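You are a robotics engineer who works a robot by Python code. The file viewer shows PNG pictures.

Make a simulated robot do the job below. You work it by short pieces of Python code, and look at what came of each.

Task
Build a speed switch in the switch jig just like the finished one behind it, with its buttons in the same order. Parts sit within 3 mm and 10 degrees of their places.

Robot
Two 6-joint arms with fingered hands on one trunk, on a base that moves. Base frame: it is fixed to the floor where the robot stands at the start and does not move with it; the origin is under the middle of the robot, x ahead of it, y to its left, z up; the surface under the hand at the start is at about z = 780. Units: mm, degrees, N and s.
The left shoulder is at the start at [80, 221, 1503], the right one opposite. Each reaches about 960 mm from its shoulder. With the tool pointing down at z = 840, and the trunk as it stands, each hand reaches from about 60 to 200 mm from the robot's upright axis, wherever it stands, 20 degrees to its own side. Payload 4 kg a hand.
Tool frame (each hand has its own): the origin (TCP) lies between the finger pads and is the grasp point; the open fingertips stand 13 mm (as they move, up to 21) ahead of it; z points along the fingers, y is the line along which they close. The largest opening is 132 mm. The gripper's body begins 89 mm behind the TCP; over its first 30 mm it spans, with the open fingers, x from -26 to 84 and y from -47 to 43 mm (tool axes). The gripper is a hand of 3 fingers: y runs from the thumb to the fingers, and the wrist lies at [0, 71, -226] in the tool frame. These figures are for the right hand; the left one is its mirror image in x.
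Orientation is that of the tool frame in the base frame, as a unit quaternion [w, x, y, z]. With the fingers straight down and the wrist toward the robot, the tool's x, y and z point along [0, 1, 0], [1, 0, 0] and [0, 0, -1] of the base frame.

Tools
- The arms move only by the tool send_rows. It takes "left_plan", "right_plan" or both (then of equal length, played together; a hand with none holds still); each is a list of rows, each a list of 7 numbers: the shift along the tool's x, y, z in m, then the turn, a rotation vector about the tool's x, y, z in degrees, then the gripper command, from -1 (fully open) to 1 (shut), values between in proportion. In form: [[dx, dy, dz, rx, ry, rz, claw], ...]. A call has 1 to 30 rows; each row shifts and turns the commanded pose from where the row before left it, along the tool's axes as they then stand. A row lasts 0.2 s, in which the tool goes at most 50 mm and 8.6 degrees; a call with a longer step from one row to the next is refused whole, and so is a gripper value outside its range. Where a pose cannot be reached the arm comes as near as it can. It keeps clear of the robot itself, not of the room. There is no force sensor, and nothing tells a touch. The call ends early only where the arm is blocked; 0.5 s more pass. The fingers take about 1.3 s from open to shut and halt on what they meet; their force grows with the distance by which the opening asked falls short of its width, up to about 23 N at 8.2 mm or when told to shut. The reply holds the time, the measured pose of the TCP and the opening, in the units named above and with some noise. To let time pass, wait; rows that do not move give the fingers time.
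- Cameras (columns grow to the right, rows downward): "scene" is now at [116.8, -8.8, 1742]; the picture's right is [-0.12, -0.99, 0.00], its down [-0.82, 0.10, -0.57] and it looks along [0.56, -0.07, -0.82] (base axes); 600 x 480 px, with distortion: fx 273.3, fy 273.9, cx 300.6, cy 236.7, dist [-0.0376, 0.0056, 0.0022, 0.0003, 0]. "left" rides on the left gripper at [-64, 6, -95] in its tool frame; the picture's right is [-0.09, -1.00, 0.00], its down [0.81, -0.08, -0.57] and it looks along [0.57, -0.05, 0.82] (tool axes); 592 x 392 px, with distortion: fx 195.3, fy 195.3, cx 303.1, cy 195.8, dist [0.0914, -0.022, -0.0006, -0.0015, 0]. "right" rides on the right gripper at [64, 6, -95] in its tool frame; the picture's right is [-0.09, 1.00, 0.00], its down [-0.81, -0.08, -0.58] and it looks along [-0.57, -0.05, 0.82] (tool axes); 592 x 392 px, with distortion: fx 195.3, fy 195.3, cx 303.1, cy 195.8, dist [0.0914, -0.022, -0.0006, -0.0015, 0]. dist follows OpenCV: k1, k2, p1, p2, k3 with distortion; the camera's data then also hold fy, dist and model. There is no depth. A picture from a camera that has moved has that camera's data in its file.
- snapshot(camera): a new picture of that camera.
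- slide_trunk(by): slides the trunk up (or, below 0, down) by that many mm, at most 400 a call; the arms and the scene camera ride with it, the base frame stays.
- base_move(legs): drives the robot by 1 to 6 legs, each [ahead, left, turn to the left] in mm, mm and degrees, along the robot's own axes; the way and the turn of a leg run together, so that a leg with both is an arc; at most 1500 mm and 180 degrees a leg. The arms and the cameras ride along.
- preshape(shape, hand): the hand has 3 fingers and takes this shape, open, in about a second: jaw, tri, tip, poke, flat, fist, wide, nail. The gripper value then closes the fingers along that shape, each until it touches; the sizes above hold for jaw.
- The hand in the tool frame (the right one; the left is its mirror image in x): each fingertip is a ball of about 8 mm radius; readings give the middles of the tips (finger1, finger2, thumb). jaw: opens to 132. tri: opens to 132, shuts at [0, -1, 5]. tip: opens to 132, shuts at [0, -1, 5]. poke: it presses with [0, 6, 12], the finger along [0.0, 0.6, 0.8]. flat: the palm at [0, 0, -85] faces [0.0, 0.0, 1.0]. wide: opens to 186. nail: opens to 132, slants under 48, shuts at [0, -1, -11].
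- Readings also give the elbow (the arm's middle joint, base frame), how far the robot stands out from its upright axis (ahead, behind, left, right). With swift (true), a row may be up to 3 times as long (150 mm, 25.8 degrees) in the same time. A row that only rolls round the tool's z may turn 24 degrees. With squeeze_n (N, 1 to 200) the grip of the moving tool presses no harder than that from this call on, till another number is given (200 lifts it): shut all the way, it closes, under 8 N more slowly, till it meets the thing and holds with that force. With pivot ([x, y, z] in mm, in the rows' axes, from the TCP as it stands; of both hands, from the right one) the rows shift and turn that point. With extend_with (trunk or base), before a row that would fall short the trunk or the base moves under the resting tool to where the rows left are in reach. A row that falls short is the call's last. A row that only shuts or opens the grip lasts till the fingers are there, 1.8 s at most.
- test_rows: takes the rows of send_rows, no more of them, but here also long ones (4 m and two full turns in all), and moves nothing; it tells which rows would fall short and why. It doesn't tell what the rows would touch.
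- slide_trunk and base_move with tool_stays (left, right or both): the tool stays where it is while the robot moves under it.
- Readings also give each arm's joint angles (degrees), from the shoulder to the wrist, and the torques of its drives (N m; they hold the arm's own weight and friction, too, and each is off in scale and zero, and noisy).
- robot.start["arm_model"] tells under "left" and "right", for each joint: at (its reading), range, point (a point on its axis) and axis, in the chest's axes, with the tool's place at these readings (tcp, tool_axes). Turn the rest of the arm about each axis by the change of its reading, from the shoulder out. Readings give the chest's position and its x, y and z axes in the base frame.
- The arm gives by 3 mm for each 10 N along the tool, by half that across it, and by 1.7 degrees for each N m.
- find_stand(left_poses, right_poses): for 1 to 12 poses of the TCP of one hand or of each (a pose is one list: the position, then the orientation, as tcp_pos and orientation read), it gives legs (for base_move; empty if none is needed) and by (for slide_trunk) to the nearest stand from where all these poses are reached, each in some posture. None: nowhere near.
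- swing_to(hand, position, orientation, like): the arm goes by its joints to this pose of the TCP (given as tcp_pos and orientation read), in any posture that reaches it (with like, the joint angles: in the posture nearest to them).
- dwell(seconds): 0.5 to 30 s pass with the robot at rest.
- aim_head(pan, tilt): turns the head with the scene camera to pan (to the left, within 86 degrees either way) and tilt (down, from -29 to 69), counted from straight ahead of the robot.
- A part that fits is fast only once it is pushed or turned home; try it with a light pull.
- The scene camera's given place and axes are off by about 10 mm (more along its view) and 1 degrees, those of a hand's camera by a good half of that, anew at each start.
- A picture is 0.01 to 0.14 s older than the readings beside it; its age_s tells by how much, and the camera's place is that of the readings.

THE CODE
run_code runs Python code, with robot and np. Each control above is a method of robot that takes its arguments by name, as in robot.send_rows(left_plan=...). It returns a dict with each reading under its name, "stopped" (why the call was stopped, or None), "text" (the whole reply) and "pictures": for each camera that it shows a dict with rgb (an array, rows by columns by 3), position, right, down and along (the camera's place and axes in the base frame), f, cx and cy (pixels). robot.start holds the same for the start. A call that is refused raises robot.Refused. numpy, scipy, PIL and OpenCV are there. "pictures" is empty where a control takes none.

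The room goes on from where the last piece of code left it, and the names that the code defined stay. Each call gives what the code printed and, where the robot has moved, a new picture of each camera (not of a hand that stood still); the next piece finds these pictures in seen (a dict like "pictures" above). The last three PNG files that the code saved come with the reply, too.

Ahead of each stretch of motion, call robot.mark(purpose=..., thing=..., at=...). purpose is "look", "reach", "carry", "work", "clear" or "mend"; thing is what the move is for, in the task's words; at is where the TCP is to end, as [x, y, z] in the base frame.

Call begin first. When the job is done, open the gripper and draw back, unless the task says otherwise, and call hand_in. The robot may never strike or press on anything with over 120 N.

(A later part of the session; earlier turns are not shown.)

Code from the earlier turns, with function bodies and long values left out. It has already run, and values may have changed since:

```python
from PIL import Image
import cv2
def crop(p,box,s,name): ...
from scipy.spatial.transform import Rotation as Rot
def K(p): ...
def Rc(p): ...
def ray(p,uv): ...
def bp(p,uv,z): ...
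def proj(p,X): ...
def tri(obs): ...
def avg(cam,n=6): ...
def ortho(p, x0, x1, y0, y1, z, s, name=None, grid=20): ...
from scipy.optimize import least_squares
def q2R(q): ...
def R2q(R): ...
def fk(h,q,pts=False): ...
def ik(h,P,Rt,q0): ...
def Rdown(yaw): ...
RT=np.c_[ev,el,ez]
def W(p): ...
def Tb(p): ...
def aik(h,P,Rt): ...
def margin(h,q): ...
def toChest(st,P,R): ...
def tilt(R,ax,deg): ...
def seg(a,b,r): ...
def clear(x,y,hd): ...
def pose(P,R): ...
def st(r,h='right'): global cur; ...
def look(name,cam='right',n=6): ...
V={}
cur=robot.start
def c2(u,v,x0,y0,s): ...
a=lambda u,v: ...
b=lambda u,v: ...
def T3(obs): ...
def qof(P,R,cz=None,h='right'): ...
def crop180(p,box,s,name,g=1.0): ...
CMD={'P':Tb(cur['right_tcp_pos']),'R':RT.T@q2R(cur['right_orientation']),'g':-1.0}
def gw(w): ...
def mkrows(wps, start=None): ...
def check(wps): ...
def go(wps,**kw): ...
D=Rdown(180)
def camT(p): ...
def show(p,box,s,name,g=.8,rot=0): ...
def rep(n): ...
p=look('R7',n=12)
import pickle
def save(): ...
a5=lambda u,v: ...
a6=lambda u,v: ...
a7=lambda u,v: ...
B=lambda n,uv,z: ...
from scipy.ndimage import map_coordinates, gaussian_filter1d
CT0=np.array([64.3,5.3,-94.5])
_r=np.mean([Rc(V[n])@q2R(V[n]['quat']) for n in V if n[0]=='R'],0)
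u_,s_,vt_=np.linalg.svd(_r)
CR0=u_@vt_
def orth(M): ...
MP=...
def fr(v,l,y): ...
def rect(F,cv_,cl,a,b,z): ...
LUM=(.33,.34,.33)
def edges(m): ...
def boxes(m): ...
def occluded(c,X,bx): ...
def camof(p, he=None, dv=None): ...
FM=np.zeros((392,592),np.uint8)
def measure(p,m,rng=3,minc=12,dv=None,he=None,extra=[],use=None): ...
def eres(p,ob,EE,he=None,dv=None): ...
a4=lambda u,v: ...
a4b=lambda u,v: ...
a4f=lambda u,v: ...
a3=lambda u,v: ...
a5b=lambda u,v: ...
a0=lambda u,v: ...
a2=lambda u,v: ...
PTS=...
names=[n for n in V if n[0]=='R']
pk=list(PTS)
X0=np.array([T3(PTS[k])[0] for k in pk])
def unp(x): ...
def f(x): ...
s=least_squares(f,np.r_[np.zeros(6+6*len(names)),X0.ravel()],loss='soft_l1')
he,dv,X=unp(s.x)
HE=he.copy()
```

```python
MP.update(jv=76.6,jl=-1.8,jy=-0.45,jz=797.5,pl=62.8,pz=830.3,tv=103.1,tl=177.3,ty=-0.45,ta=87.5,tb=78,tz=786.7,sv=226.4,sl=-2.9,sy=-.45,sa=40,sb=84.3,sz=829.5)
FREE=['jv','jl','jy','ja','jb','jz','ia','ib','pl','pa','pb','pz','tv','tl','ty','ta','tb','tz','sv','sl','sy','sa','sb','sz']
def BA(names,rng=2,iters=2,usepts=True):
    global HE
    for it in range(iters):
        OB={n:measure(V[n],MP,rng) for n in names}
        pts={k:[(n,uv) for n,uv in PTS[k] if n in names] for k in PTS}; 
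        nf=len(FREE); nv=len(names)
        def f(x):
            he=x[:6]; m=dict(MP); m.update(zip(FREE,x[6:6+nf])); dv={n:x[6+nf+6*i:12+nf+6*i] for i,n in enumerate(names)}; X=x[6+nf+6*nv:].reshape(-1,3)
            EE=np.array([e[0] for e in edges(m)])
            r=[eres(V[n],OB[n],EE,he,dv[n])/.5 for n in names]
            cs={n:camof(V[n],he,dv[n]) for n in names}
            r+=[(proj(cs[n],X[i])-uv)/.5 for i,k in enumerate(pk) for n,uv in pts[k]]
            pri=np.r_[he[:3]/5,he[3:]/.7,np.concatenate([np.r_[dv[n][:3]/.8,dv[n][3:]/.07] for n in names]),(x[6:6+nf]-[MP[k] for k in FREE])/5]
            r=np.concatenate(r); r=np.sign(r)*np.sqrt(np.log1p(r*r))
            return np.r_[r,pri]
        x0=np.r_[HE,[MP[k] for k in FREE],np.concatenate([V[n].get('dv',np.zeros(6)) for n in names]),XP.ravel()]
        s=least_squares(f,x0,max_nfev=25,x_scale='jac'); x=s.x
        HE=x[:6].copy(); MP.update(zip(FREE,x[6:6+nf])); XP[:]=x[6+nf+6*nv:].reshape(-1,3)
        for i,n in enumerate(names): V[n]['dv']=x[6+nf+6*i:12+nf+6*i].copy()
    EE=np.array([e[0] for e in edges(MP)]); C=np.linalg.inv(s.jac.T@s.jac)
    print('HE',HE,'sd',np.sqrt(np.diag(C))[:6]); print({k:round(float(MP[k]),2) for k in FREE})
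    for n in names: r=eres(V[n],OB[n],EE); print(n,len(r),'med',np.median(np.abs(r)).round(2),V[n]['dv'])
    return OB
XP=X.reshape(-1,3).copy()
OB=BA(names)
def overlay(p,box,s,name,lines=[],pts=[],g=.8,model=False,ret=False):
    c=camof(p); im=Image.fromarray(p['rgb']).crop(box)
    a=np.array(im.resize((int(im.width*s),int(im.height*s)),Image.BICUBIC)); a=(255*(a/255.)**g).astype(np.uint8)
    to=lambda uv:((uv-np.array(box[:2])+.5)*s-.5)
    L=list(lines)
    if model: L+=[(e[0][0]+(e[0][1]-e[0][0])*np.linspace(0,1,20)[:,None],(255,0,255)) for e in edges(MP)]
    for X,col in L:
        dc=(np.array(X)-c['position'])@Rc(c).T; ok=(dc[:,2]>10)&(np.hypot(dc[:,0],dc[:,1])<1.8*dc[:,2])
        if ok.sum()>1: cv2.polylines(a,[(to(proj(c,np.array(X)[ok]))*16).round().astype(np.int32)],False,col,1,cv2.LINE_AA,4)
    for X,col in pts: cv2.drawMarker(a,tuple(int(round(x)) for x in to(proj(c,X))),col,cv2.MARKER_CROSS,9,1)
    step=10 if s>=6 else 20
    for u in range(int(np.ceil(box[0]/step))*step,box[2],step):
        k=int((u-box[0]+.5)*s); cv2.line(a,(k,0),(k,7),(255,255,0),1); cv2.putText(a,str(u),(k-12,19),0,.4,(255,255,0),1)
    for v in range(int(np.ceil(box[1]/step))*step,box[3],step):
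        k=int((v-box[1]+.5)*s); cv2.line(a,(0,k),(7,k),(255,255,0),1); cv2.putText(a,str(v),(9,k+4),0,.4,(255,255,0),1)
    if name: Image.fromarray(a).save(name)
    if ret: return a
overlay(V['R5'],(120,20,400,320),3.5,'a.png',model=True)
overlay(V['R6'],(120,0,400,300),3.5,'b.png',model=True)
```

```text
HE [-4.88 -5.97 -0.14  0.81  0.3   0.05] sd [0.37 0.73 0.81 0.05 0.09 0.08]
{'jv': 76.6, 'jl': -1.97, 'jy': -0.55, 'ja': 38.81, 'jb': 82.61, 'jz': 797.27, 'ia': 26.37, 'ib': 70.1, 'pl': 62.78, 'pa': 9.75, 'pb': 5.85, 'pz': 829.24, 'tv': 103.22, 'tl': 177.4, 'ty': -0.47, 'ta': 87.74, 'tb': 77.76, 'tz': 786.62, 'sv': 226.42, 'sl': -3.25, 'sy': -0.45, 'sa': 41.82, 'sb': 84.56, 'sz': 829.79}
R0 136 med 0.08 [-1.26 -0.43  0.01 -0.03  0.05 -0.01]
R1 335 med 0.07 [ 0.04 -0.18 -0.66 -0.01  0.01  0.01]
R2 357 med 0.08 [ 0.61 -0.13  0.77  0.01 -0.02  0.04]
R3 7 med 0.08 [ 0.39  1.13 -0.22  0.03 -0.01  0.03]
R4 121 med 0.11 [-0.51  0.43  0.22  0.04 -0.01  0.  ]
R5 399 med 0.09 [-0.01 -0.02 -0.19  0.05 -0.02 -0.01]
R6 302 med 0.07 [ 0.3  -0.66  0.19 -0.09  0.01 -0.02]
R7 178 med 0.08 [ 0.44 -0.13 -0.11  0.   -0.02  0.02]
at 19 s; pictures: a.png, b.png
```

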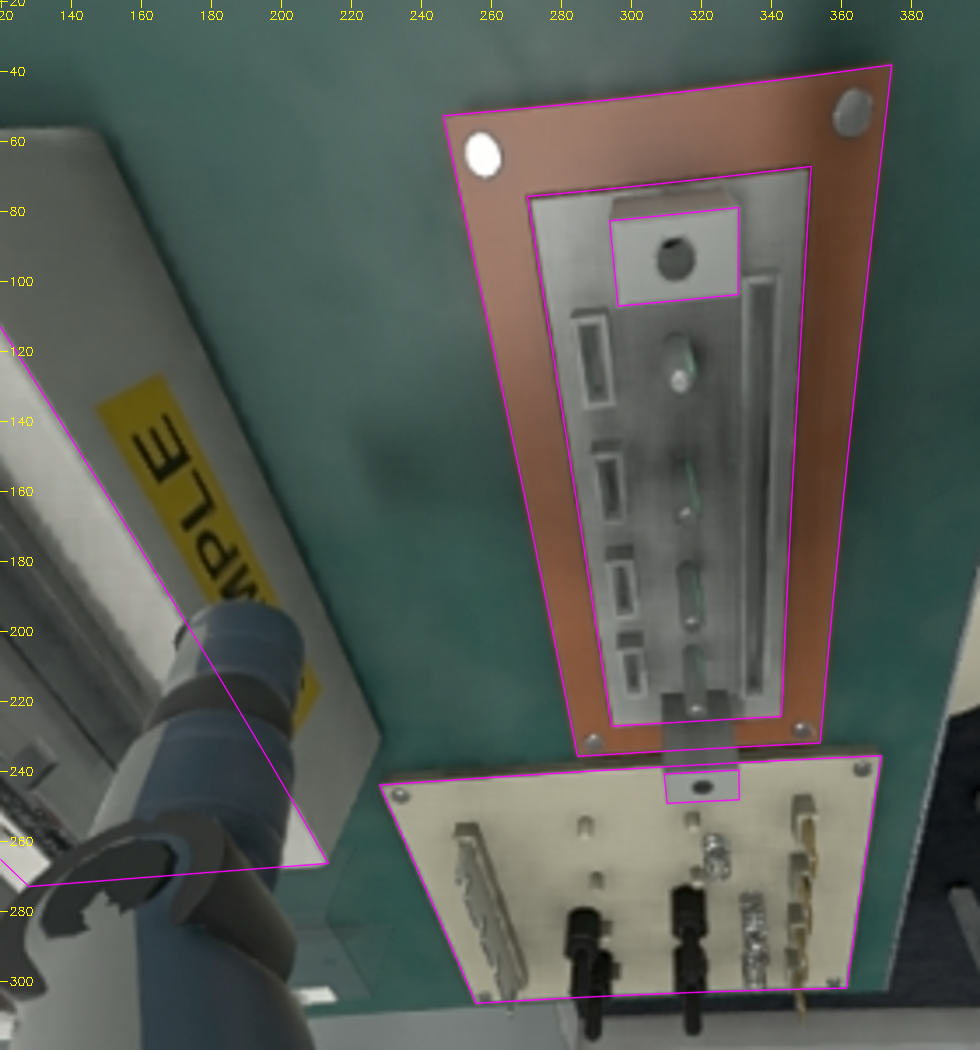

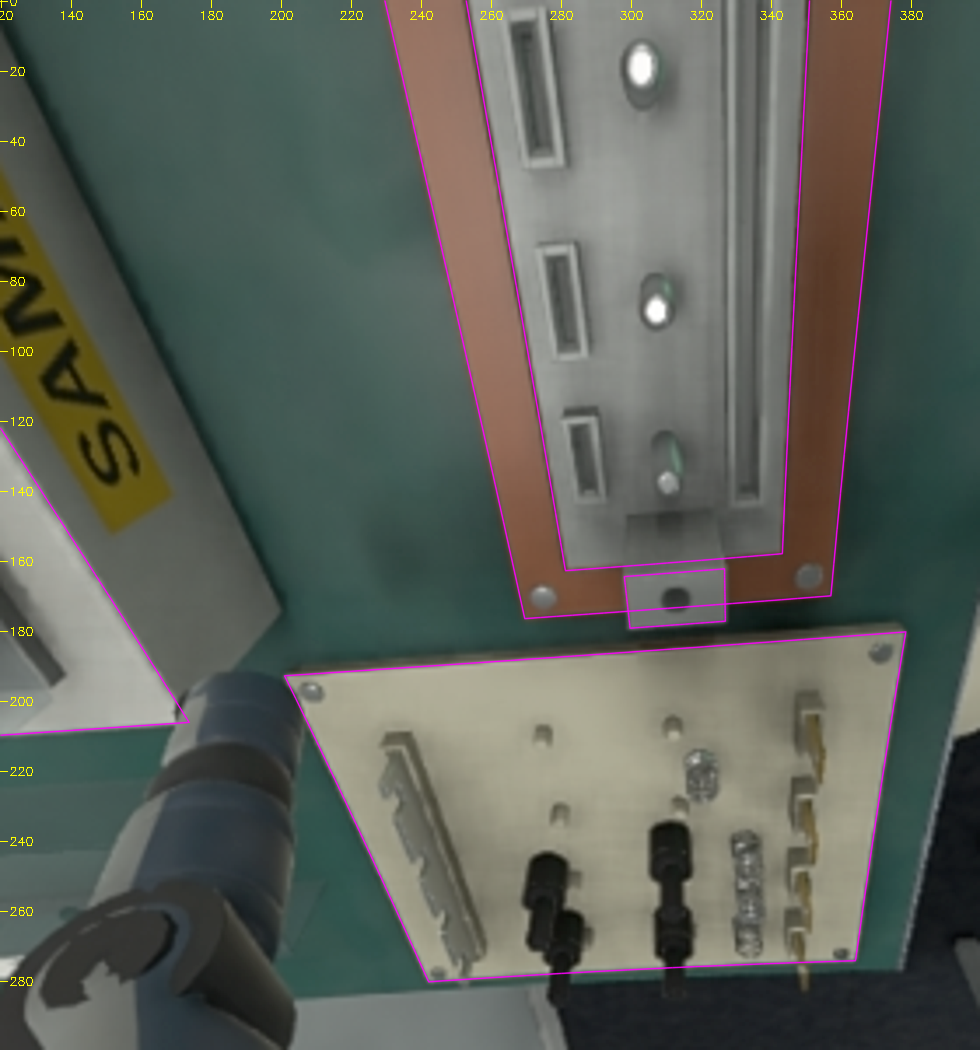

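```python
def J(p): return fr(MP['jv'],MP['jl'],MP['jy'])(np.array(p,float))
def TR(p): return fr(MP['tv'],MP['tl'],MP['ty'])(np.array(p,float))
def SA(p): return fr(MP['sv'],MP['sl'],MP['sy'])(np.array(p,float))
def inv(X,v,l,y):
    X=np.array(X,float); a=np.radians(y); d=X-[v,l,0]
    return np.stack([np.cos(a)*d[...,0]+np.sin(a)*d[...,1],-np.sin(a)*d[...,0]+np.cos(a)*d[...,1],d[...,2]],-1)
Ji=lambda X:inv(X,MP['jv'],MP['jl'],MP['jy']); TRi=lambda X:inv(X,MP['tv'],MP['tl'],MP['ty']); SAi=lambda X:inv(X,MP['sv'],MP['sl'],MP['sy'])
def T3(obs,F=None):
    X,e=tri([(camof(V[n]),uv) for n,uv in obs]); return (F(X) if F else X).round(2),np.round(np.abs(e).max(),1)
def B(n,uv,z,F=None):
    X=bp(camof(V[n]),uv,z); return (F(X) if F else X).round(2)
print('slot1',T3([('R5',a5(462,931)),('R6',a6(324,479))],Ji),T3([('R5',a5(508,1012)),('R6',a6(372,572))],Ji))
print('slot2',T3([('R5',a5(441,780)),('R6',a6(294,282))],Ji),T3([('R5',a5(491,877)),('R6',a6(354,408))],Ji))
print('slot3',T3([('R5',a5(417,596)),('R6',a6(260,12))],Ji),T3([('R5',a5(474,714)),('R6',a6(328,190))],Ji))
print('long',T3([('R5',a5(672,1013)),('R6',a6(514,579))],Ji),T3([('R5',a5(713,1011)),('R6',a6(556,577))],Ji))
for i,(u,w) in enumerate([((593,1035),(444,551)),((585,886),(430,355)),((576,700),(413,74))]): print('peg',i+1,T3([('R5',a5(*u)),('R6',a6(*w))],Ji))
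def circ(c,r,z=None,n=32):
    t=np.linspace(0,2*np.pi,n+1); return np.c_[c[0]+r*np.cos(t),c[1]+r*np.sin(t),np.full(n+1,c[2] if z is None else z)]
def rc(v,l,a,b,z): 
    c=np.array([(v+a,l+b,z),(v-a,l+b,z),(v-a,l-b,z),(v+a,l-b,z),(v+a,l+b,z)],float)
    return np.concatenate([np.linspace(c[i],c[i+1],8) for i in range(4)])
def side(ims,name):
    h=max(i.shape[0] for i in ims); Image.fromarray(np.hstack([np.pad(i,((0,h-i.shape[0]),(0,4),(0,0))) for i in ims])).save(name)
def around(p,X,hw,hh,s,lines=[],pts=[],g=.8):
    u,v=proj(camof(p),X); u=int(u);v=int(v)
    return overlay(p,(u-hw,v-hh,u+hw,v+hh),s,None,lines,pts,g,ret=True)
side([around(V[n],np.array([60,195,795.]),45,60,7) for n in ['R7','R2']],'a.png')
side([around(V[n],np.array([60,140,795.]),45,45,7) for n in ['R7','R2']],'b.png')
side([around(V['R6'],J([0,0,800.]),55,55,8),around(V['R5'],J([0,-35,800.]),40,50,8)],'c.png')
```

```text
slot1 (array([ 19.97,  33.41, 804.85]), np.float64(0.3)) (array([ 13.72,  50.37, 805.82]), np.float64(0.1))
slot2 (array([ 19.98,   5.06, 805.28]), np.float64(0.2)) (array([ 13.73,  22.62, 805.59]), np.float64(0.6))
slot3 (array([ 19.44, -22.88, 805.29]), np.float64(0.5)) (array([ 13.65,  -5.07, 805.  ]), np.float64(0.7))
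long (array([-13.51,  54.92, 803.54]), np.float64(0.2)) (array([-21.02,  55.37, 803.21]), np.float64(0.6))
peg 1 (array([  0.07,  42.15, 821.1 ]), np.float64(0.3))
peg 2 (array([  0.21,  14.02, 821.19]), np.float64(0.1))
peg 3 (array([  0.13, -14.4 , 821.1 ]), np.float64(0.0))
at 19 s; pictures: a.png, b.png, c.png
```

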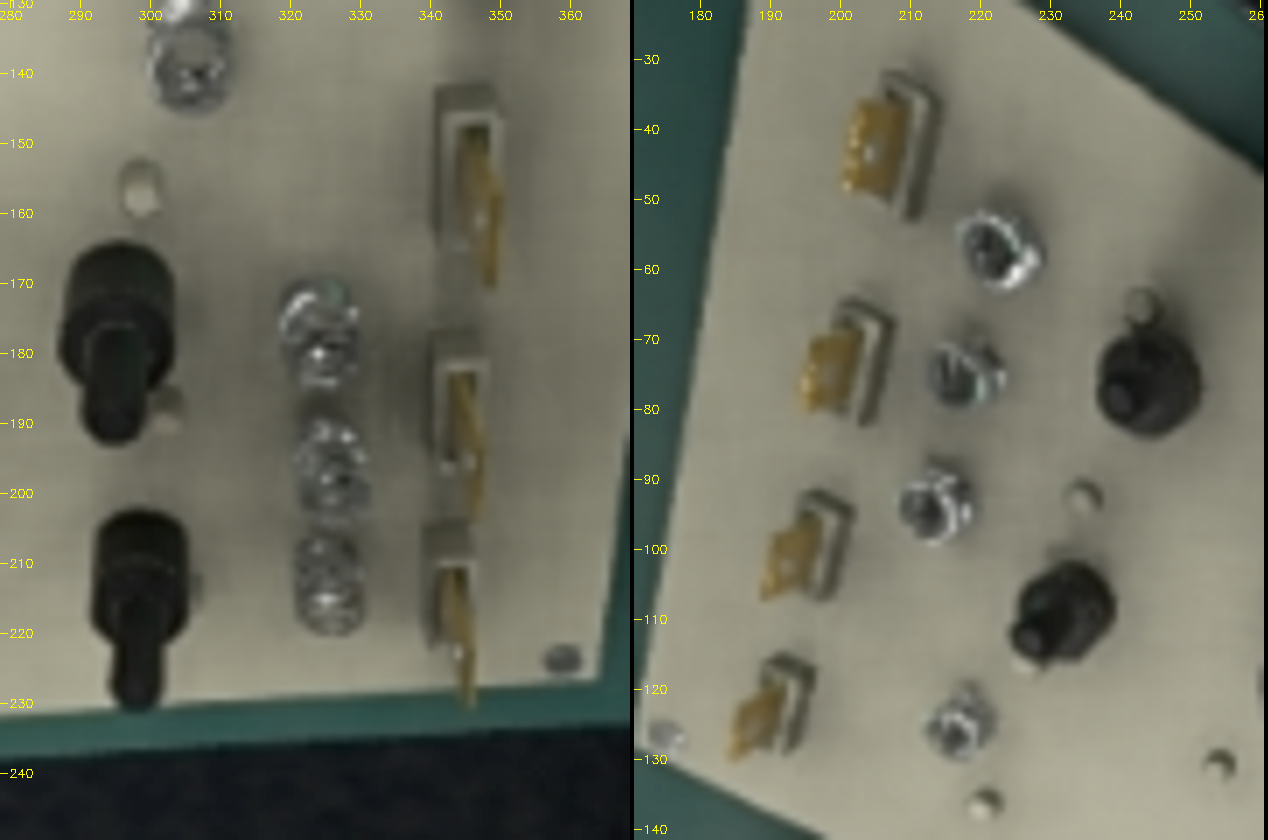

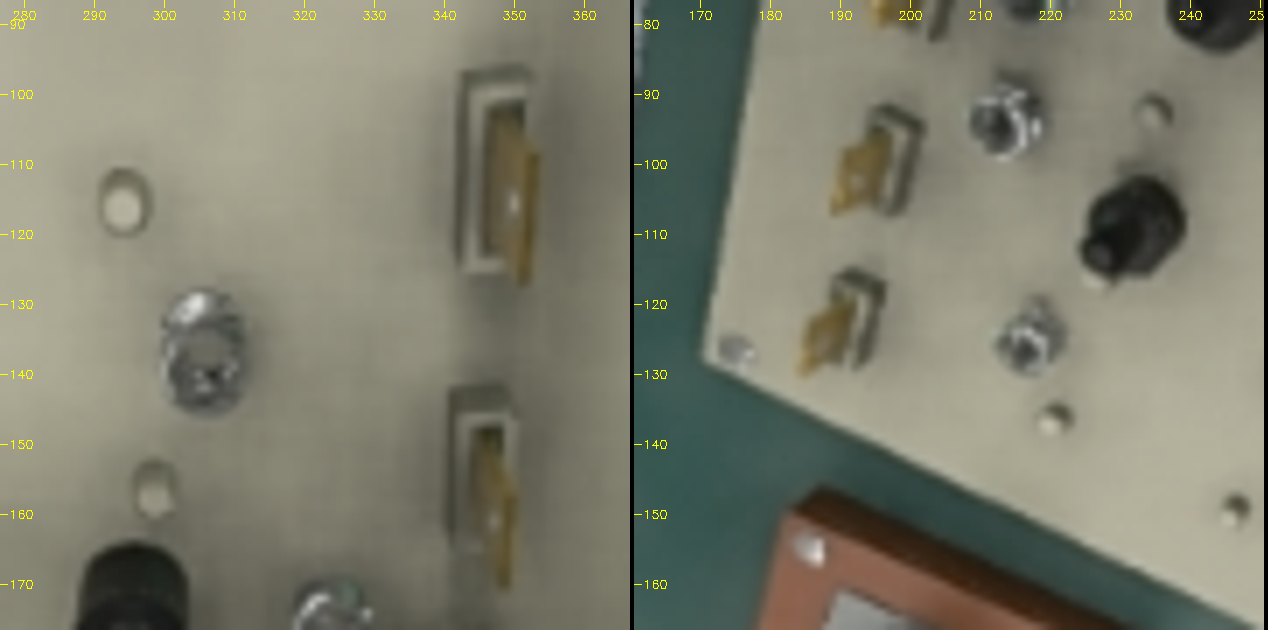

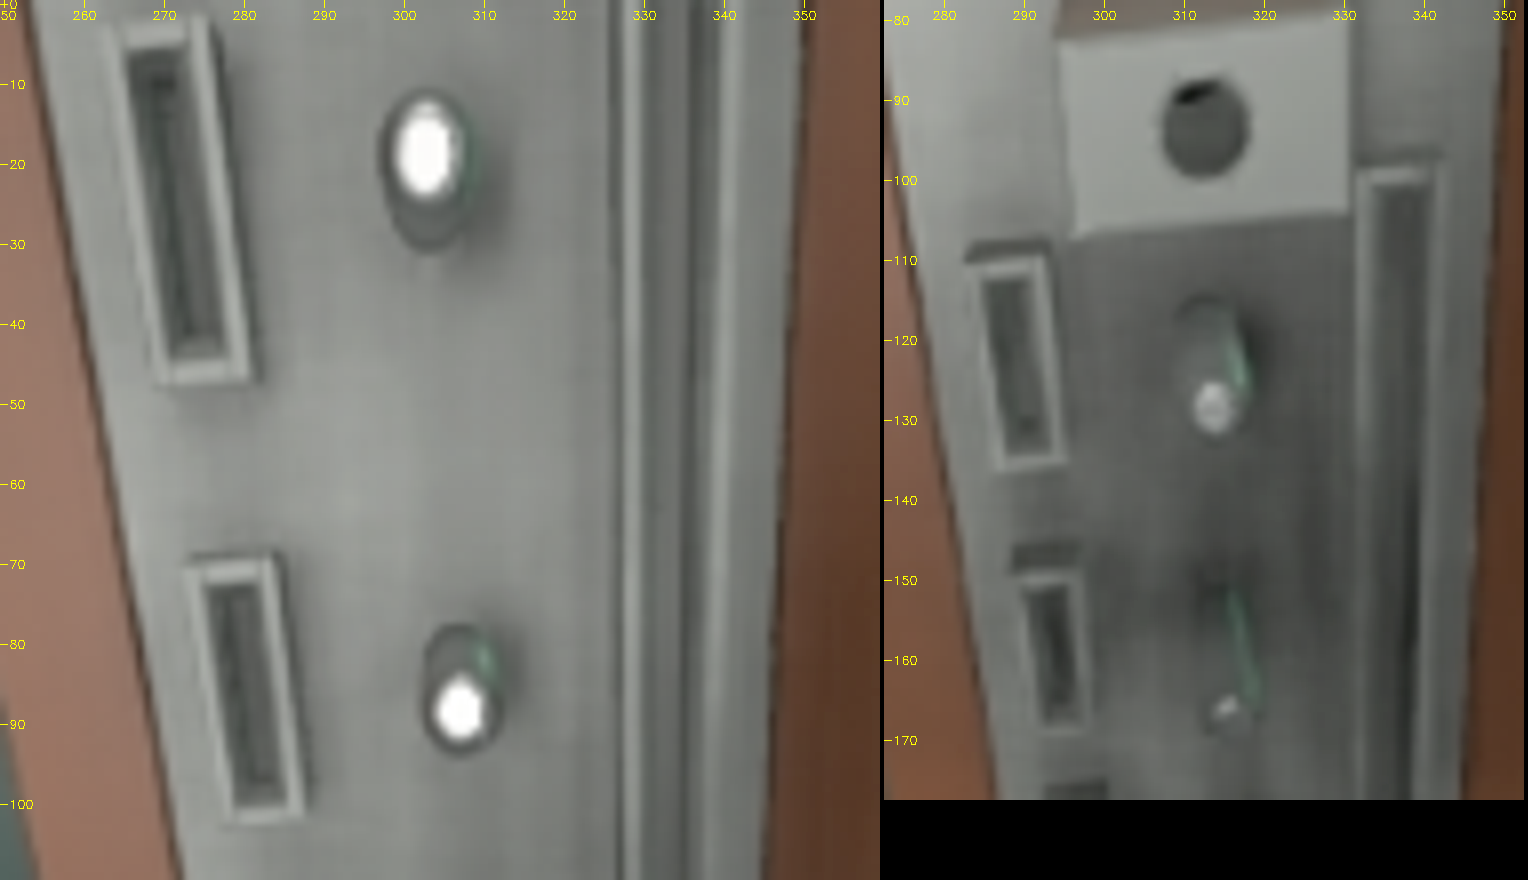

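```python
print('springs tops')
for u,w in [((305.7,138.8),(216.3,126.3)),((324.2,179.7),(212.3,94.5)),((325.8,199),(216,75.5)),((325.3,215),(221,57.5))]: print(T3([('R7',u),('R2',w)]))
print('plunger tops')
for u,w in [((294.6,188.5),(227.2,112.5)),((298,227),(240,78.3))]: print(T3([('R7',u),('R2',w)]))
print('contact top corners')
for u,w in [((352.7,107),(184.8,130)),((351.3,127),(185.8,122.8)),((349.3,155),(189.5,107)),((348.5,170.7),(190.8,98.5)),((346.3,204),(196,70.8)),((345.3,230.7),(203.2,37))]: print(T3([('R7',u),('R2',w)],TRi))
for u,w in [((349.8,115.5),(188.3,125.3)),((347,160.8),(192.5,102.3)),((344,222.8),(204.3,43.3))]: print('rivet',T3([('R7',u),('R2',w)],TRi))
show(V['L0'],(340,5,435,135),9,'a.png')
side([around(V['R5'],SA([17,0,852.]),50,50,8,g=.7),around(V['R6'],SA([17,40,852.]),50,50,8,g=.7)],'b.png')
side([around(V['R5'],np.array([50,180,800.]),30,40,10),around(V['R6'],np.array([50,170,800.]),30,45,10)],'c.png')
```

```text
springs tops
(array([ 73.47, 142.47, 798.09]), np.float64(0.0))
(array([ 59.88, 180.52, 799.49]), np.float64(0.3))
(array([ 58.79, 203.2 , 798.33]), np.float64(0.5))
(array([ 59.71, 223.82, 798.32]), np.float64(0.6))
plunger tops
(array([ 85.48, 175.86, 816.99]), np.float64(0.2))
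(array([ 87.74, 219.81, 816.74]), np.float64(0.0))
contact top corners
(array([-61.99, -57.2 , 809.01]), np.float64(0.3))
(array([-61.61, -45.17, 811.36]), np.float64(0.1))
(array([-62.03, -23.47, 808.91]), np.float64(0.0))
(array([-61.6 , -11.29, 811.47]), np.float64(0.0))
(array([-61.35,  21.88, 812.35]), np.float64(0.2))
(array([-61.38,  56.18, 811.67]), np.float64(0.3))
rivet (array([-61.18, -50.88, 804.03]), np.float64(0.7))
rivet (array([-61.09, -17.16, 805.68]), np.float64(0.1))
rivet (array([-60.99,  50.53, 806.35]), np.float64(0.1))
at 19 s; pictures: a.png, b.png, c.png
```

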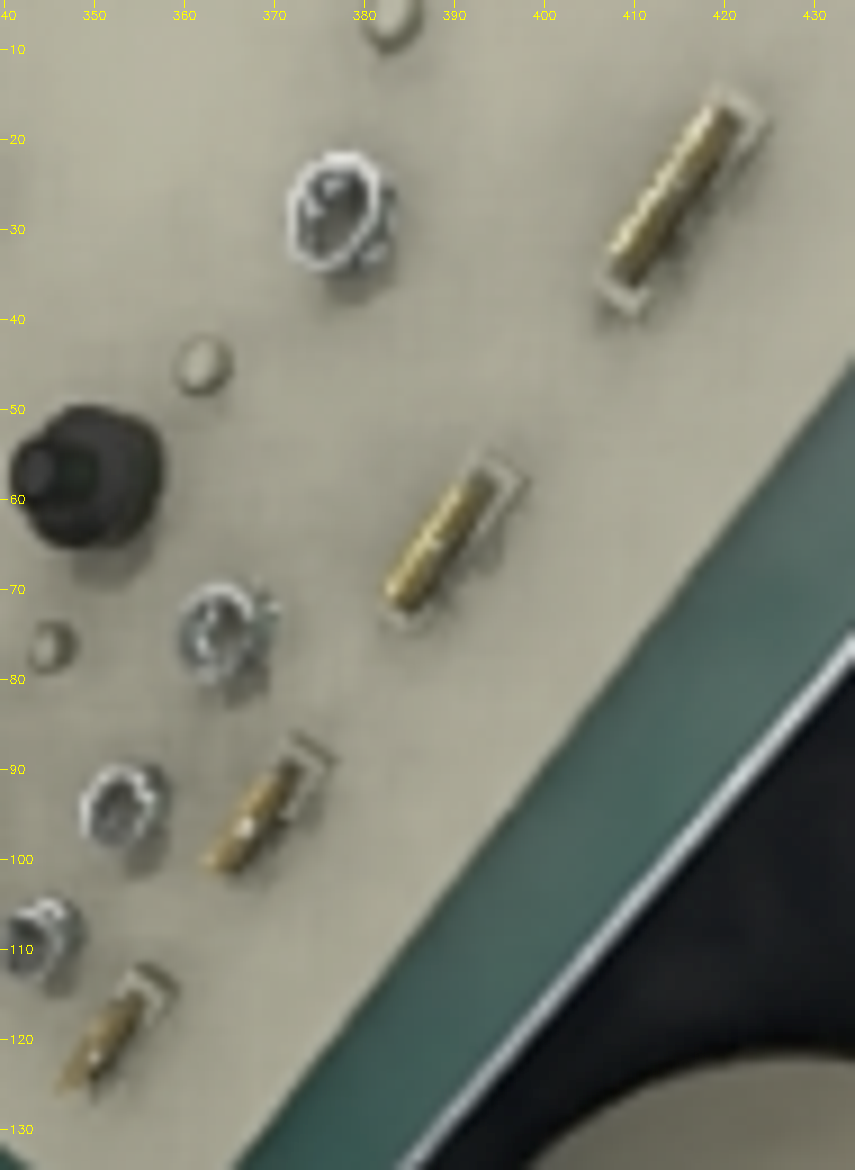

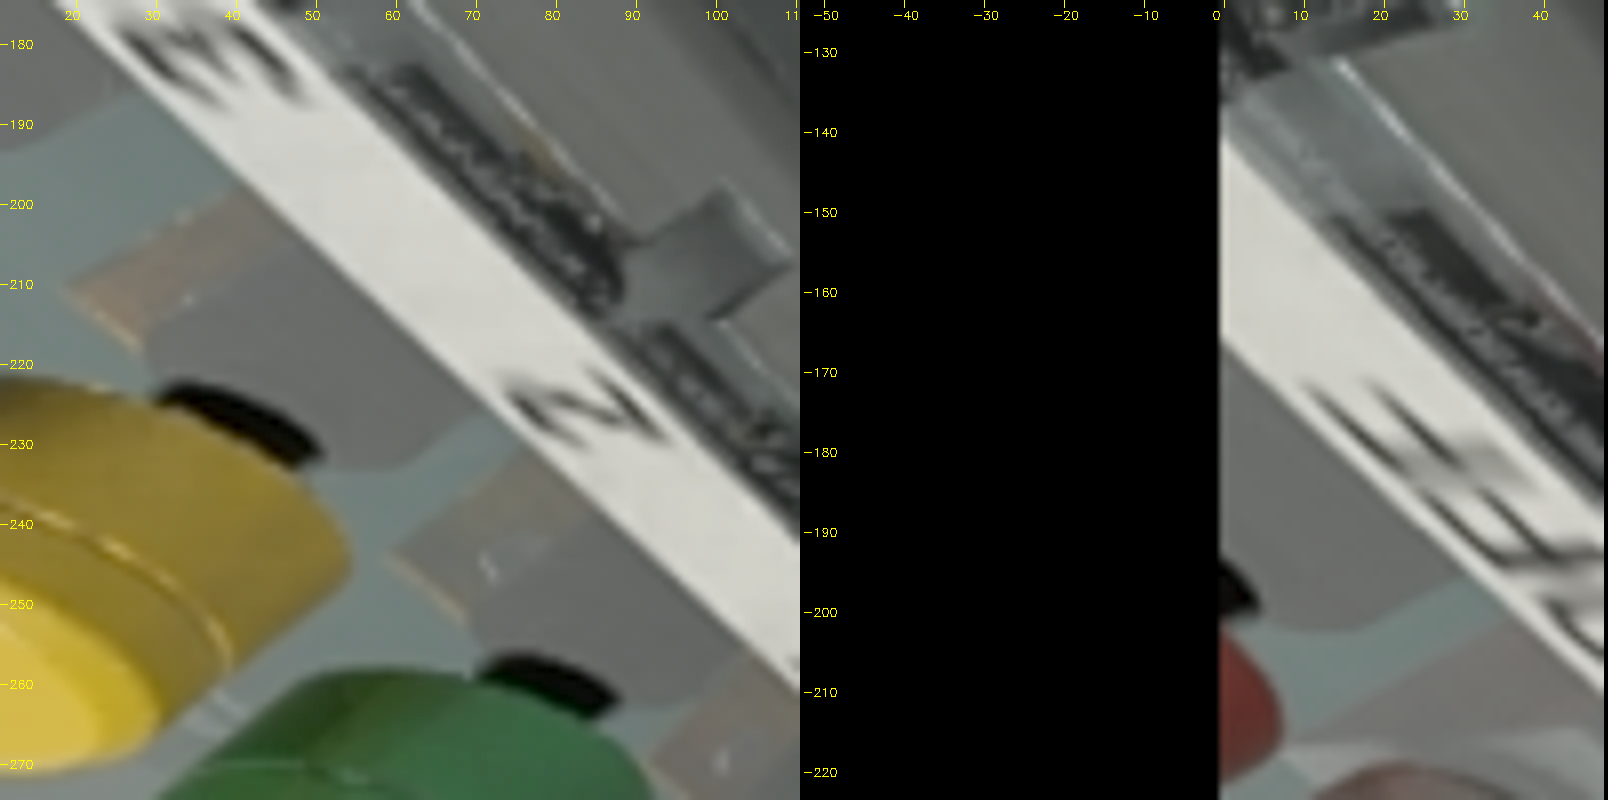

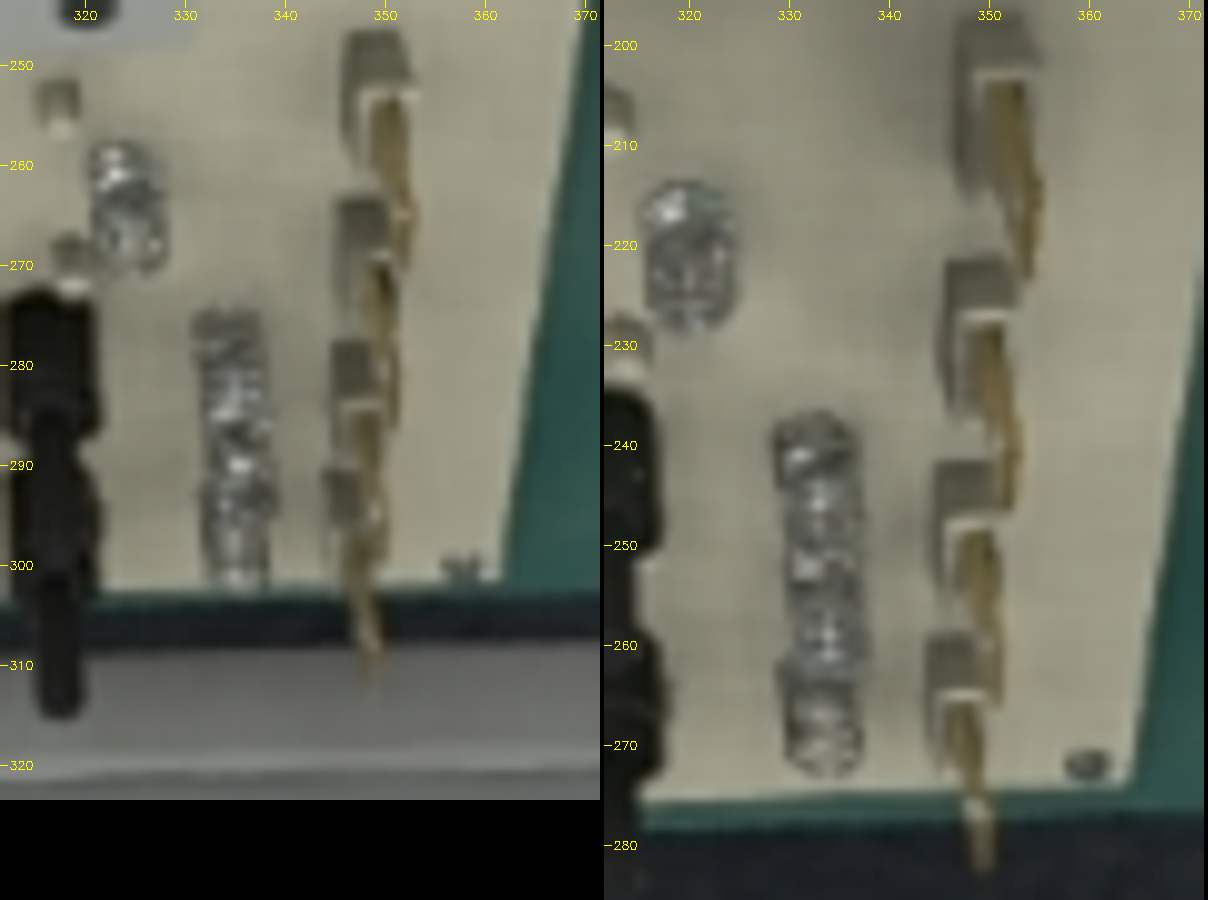

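```python
D=Rdown(179.5)
# hand-eye in the tool frame
CTt=CT0+CR0.T@HE[:3]; CRt=Rot.from_rotvec(np.radians(HE[3:])).as_matrix()@CR0
print(CTt,CRt)
def pnp(p,rng=3,extra=[],use=None,verbose=True):
    dv=np.zeros(6); EE=np.array([e[0] for e in edges(MP)])
    for rg in (rng,1.5):
        ob=measure(p,MP,rg,dv=dv,extra=extra,use=use)
        def f(x):
            r=eres(p,ob,EE,None,x)/.3
            return np.r_[np.sign(r)*np.sqrt(np.log1p(r*r))*.6,x[:3]/.7,x[3:]/.07]
        s=least_squares(f,dv); dv=s.x
    p['dv']=dv; r=eres(p,ob,EE)
    if verbose: print(' pnp n',len(ob),'med',np.median(np.abs(r)).round(2),'dv',dv,'sd',np.sqrt(np.diag(np.linalg.inv(s.jac.T@s.jac)))[:3])
def toolof(p):
    c=camof(p); R=Rc(c).T@CRt; return c['position']-R@CTt,R
NV=[8]
def see(n=6,**kw):
    nm='R%d'%NV[0]; NV[0]+=1; p=look(nm,n=n); p['mask']=MASK; p['tips']=np.array(cur['right_fingertips']); p['w']=cur['right_grip_width']; p['cmd']=(CMD['P'].copy(),CMD['R'].copy())
    pnp(p,**kw); P,R=toolof(p); p['P'],p['R']=P,R
    print(' ',nm,'tool',P,'cmd-tool',CMD['P']-P,'roterr',Rot.from_matrix(R@CMD['R'].T).as_rotvec(degrees=True),'tips',p['tips'].tolist())
    return p
for n in ['R5','R6','R7']: print(n,toolof(V[n])[0],Tb(V[n]['tcp']))
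robot.mark(purpose='reach',thing='spring',at=[float(x) for x in W((73.5,142.5,825))])
r=robot.preshape(shape='tip',hand='right'); st(r); print(r['right_fingertips'])
r=go([((77,144,835),D,gw(30),9)]); print(r['right_fingertips'])
MASK=np.zeros((392,592),np.uint8)
p=see()
overlay(p,(0,0,592,392),2.2,'a.png',model=True)
```

```text
[ 69.7    0.91 -91.18] [[-0.1   1.    0.01]
 [-0.81 -0.07 -0.59]
 [-0.58 -0.06  0.81]]
R5 [ 79.72 -14.32 859.76] [ 81.59 -16.19 860.1 ]
R6 [ 77.88  64.22 859.05] [ 78.33  63.86 859.2 ]
R7 [ 70.69 157.8  858.66] [ 72.99 157.54 858.9 ]
t 19.9 stop None T [ 73.3 157.9 859. ] rot [0.  0.3 0.1] w 132.1 q [ -19.3    9.9  104.4  -31.4  -88.4 -132.1] chest 1342.3
[[12.3, 73.6, 4.8], [-11.0, 73.6, 5.0], [-0.5, -74.9, 4.0]]
t 21.3 stop None T [ 75.2 143.5 833.9] rot [-0.2  0.1 -0.5] w 44.5 q [ -17.8    7.4  103.2  -31.1  -84.9 -131. ] chest 1342.3
[[12.5, 31.3, 6.2], [-11.7, 31.1, 5.6], [0.0, -32.4, 4.4]]
 pnp n 184 med 0.09 dv [-1.57 -0.46  0.02  0.06  0.08  0.03] sd [0.14 0.1  0.1 ]
  R8 tool [ 73.45 143.5  833.49] cmd-tool [3.55 0.5  1.51] roterr [-0.09  0.31  0.01] tips [[12.5, 31.3, 6.2], [-11.7, 31.1, 5.6], [0.0, -32.4, 4.4]]
at 21 s; pictures: scene, right, a.png
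```

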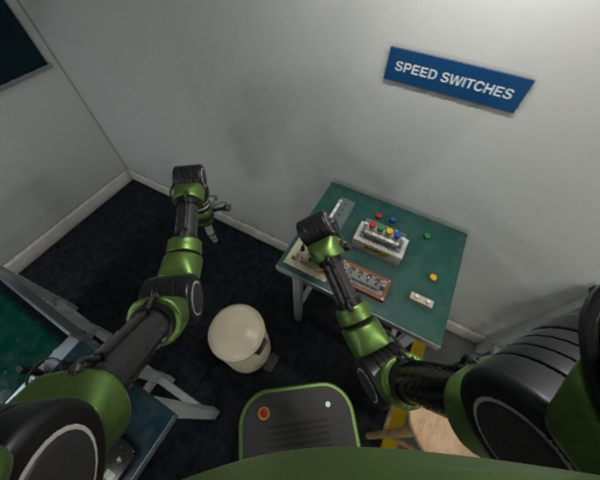

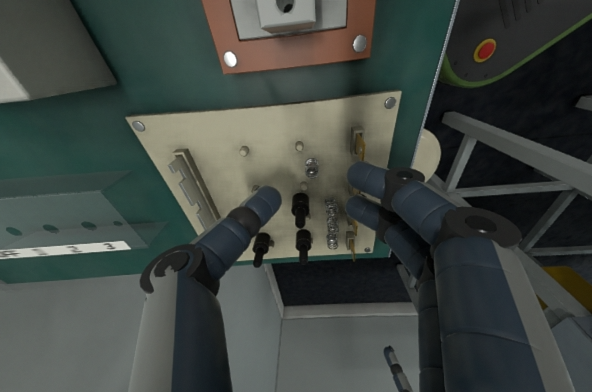

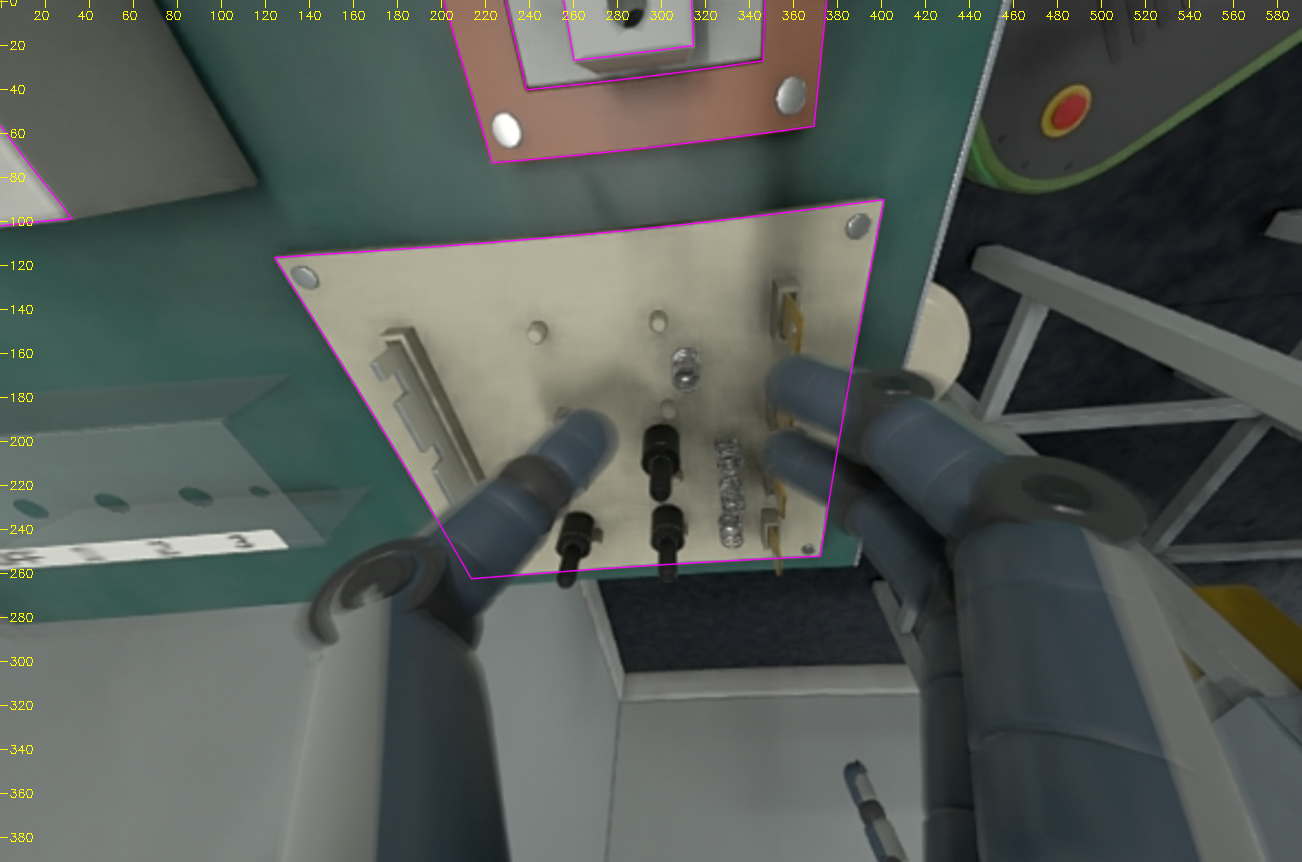

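```python
r=robot.dwell(seconds=0.5); st(r); print(r['right_fingertips'])
p=see()
def toolcam(p): return dict(position=CTt,right=CRt[0],down=CRt[1],along=CRt[2],f=p['f'],fy=p['fy'],cx=p['cx'],cy=p['cy'],dist=p['dist'],rgb=p['rgb'])
def planeview(p,x,s=6,yr=(-90,90),zr=(-70,25),tips=None):
    ys=np.arange(yr[0],yr[1],1/s); zs=np.arange(zr[0],zr[1],1/s)
    Z,Y=np.meshgrid(zs,ys,indexing='ij'); uv=proj(toolcam(p),np.stack([np.full_like(Y,x),Y,Z],-1)).astype(np.float32)
    a=cv2.remap(p['rgb'],uv[...,0],uv[...,1],cv2.INTER_CUBIC); a=(255*(a/255.)**.7).astype(np.uint8)
    for y in range(yr[0],yr[1],10): k=int((y-yr[0])*s); cv2.line(a,(k,0),(k,7),(255,255,0),1); cv2.putText(a,str(y),(k-10,19),0,.4,(255,255,0),1)
    for z in range(zr[0],zr[1],10): k=int((z-zr[0])*s); cv2.line(a,(0,k),(7,k),(255,255,0),1); cv2.putText(a,str(z),(9,k+4),0,.4,(255,255,0),1)
    return a
def ballline(c,X,r):
    d=X-c['position']; L=np.linalg.norm(d); d/=L; u=np.cross(d,[0.3,0.5,.1]);u/=np.linalg.norm(u);v=np.cross(d,u); t=np.linspace(0,2*np.pi,33)
    return X-d*r*r/L+r*np.sqrt(1-r*r/L/L)*(np.cos(t)[:,None]*u+np.sin(t)[:,None]*v)
def tipl(p,r=8.): return [(ballline(camof(p),p['P']+p['R']@t,r),(0,255,255)) for t in p['tips']]
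Image.fromarray(planeview(p,0)).save('a.png'); Image.fromarray(planeview(p,12)).save('b.png')
overlay(p,(220,120,420,260),6,'c.png',tipl(p))
```

```text
t 22.1 stop None T [ 75.1 143.6 833.8] rot [-0.2  0.1 -0.5] w 30.0 q [ -17.9    7.4  103.2  -31.1  -84.9 -131. ] chest 1342.3
[[12.1, 21.7, 5.0], [-12.6, 22.1, 4.3], [-0.4, -22.9, 4.0]]
 pnp n 179 med 0.1 dv [-1.61 -0.47  0.01  0.06  0.09  0.03] sd [0.14 0.1  0.1 ]
  R9 tool [ 73.38 143.49 833.47] cmd-tool [3.62 0.51 1.53] roterr [-0.1   0.31  0.03] tips [[12.1, 21.7, 5.0], [-12.6, 22.1, 4.3], [-0.4, -22.9, 4.0]]
at 22 s; pictures: scene, right, a.png, b.png, c.png
```

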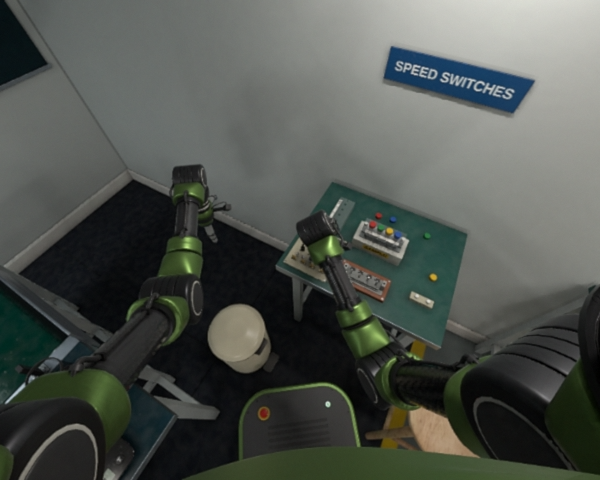

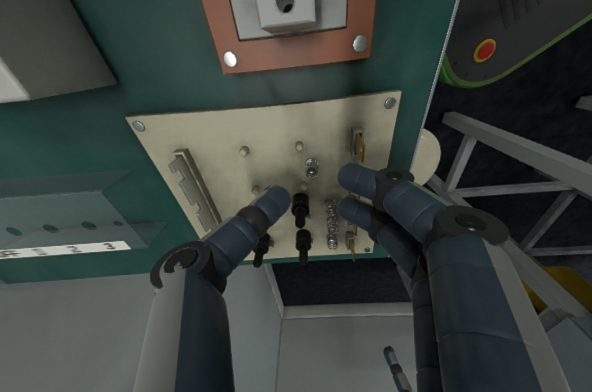

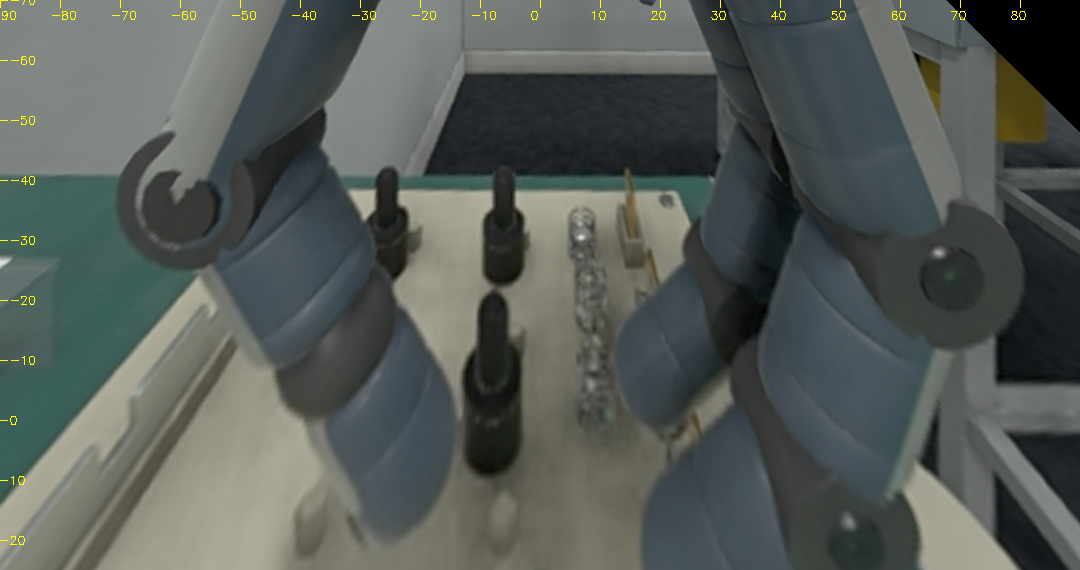

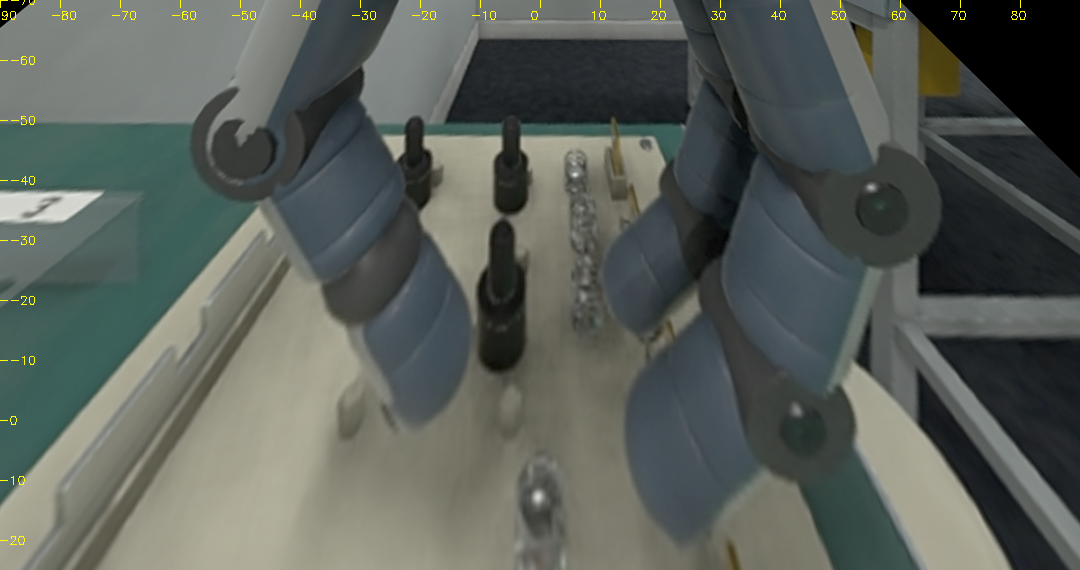

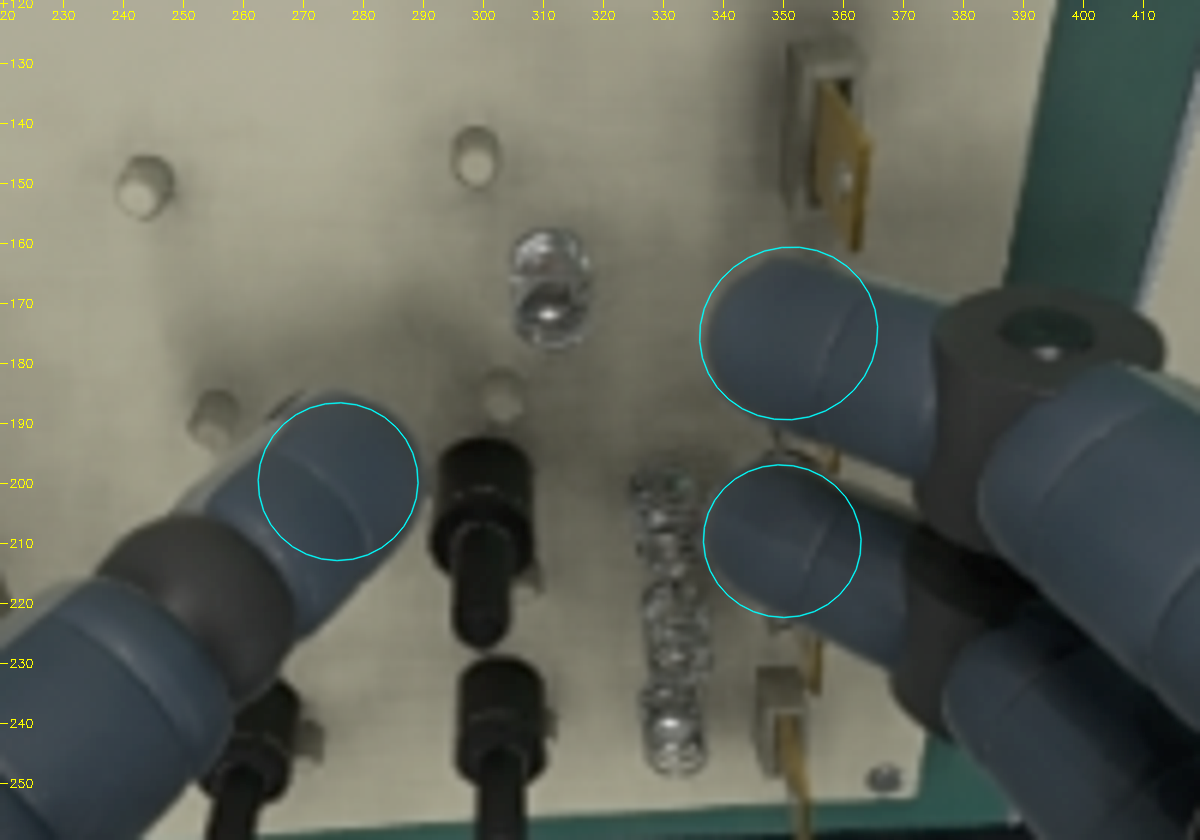

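```python
robot.mark(purpose='reach',thing='spring',at=[float(x) for x in W((73.5,142.5,830))])
r=go([((77,143,832),D,gw(14),9),(None,None,None),(None,None,None)]); print(r['right_fingertips'])
p=see()
Image.fromarray(planeview(p,0,s=8,yr=(-70,80),zr=(-70,25))).save('a.png'); Image.fromarray(planeview(p,12,s=8,yr=(-70,80),zr=(-70,25))).save('b.png')
overlay(p,(150,130,500,300),4,'c.png',tipl(p))
```

```text
t 23.4 stop None T [ 75.3 142.7 832.2] rot [-0.2  0.1 -0.5] w 13.6 q [ -17.8    7.3  103.1  -31.1  -84.7 -130.9] chest 1342.3
[[11.6, 10.5, 3.4], [-11.9, 10.0, 3.0], [-0.2, -7.5, 0.6]]
 pnp n 131 med 0.11 dv [ 0.22 -2.37 -0.12 -0.01  0.05  0.04] sd [0.15 0.13 0.11]
  R10 tool [ 73.59 142.83 831.74] cmd-tool [3.41 0.17 0.26] roterr [-0.11  0.27  0.01] tips [[11.6, 10.5, 3.4], [-11.9, 10.0, 3.0], [-0.2, -7.5, 0.6]]
at 23 s; pictures: scene, right, a.png, b.png, c.png
```

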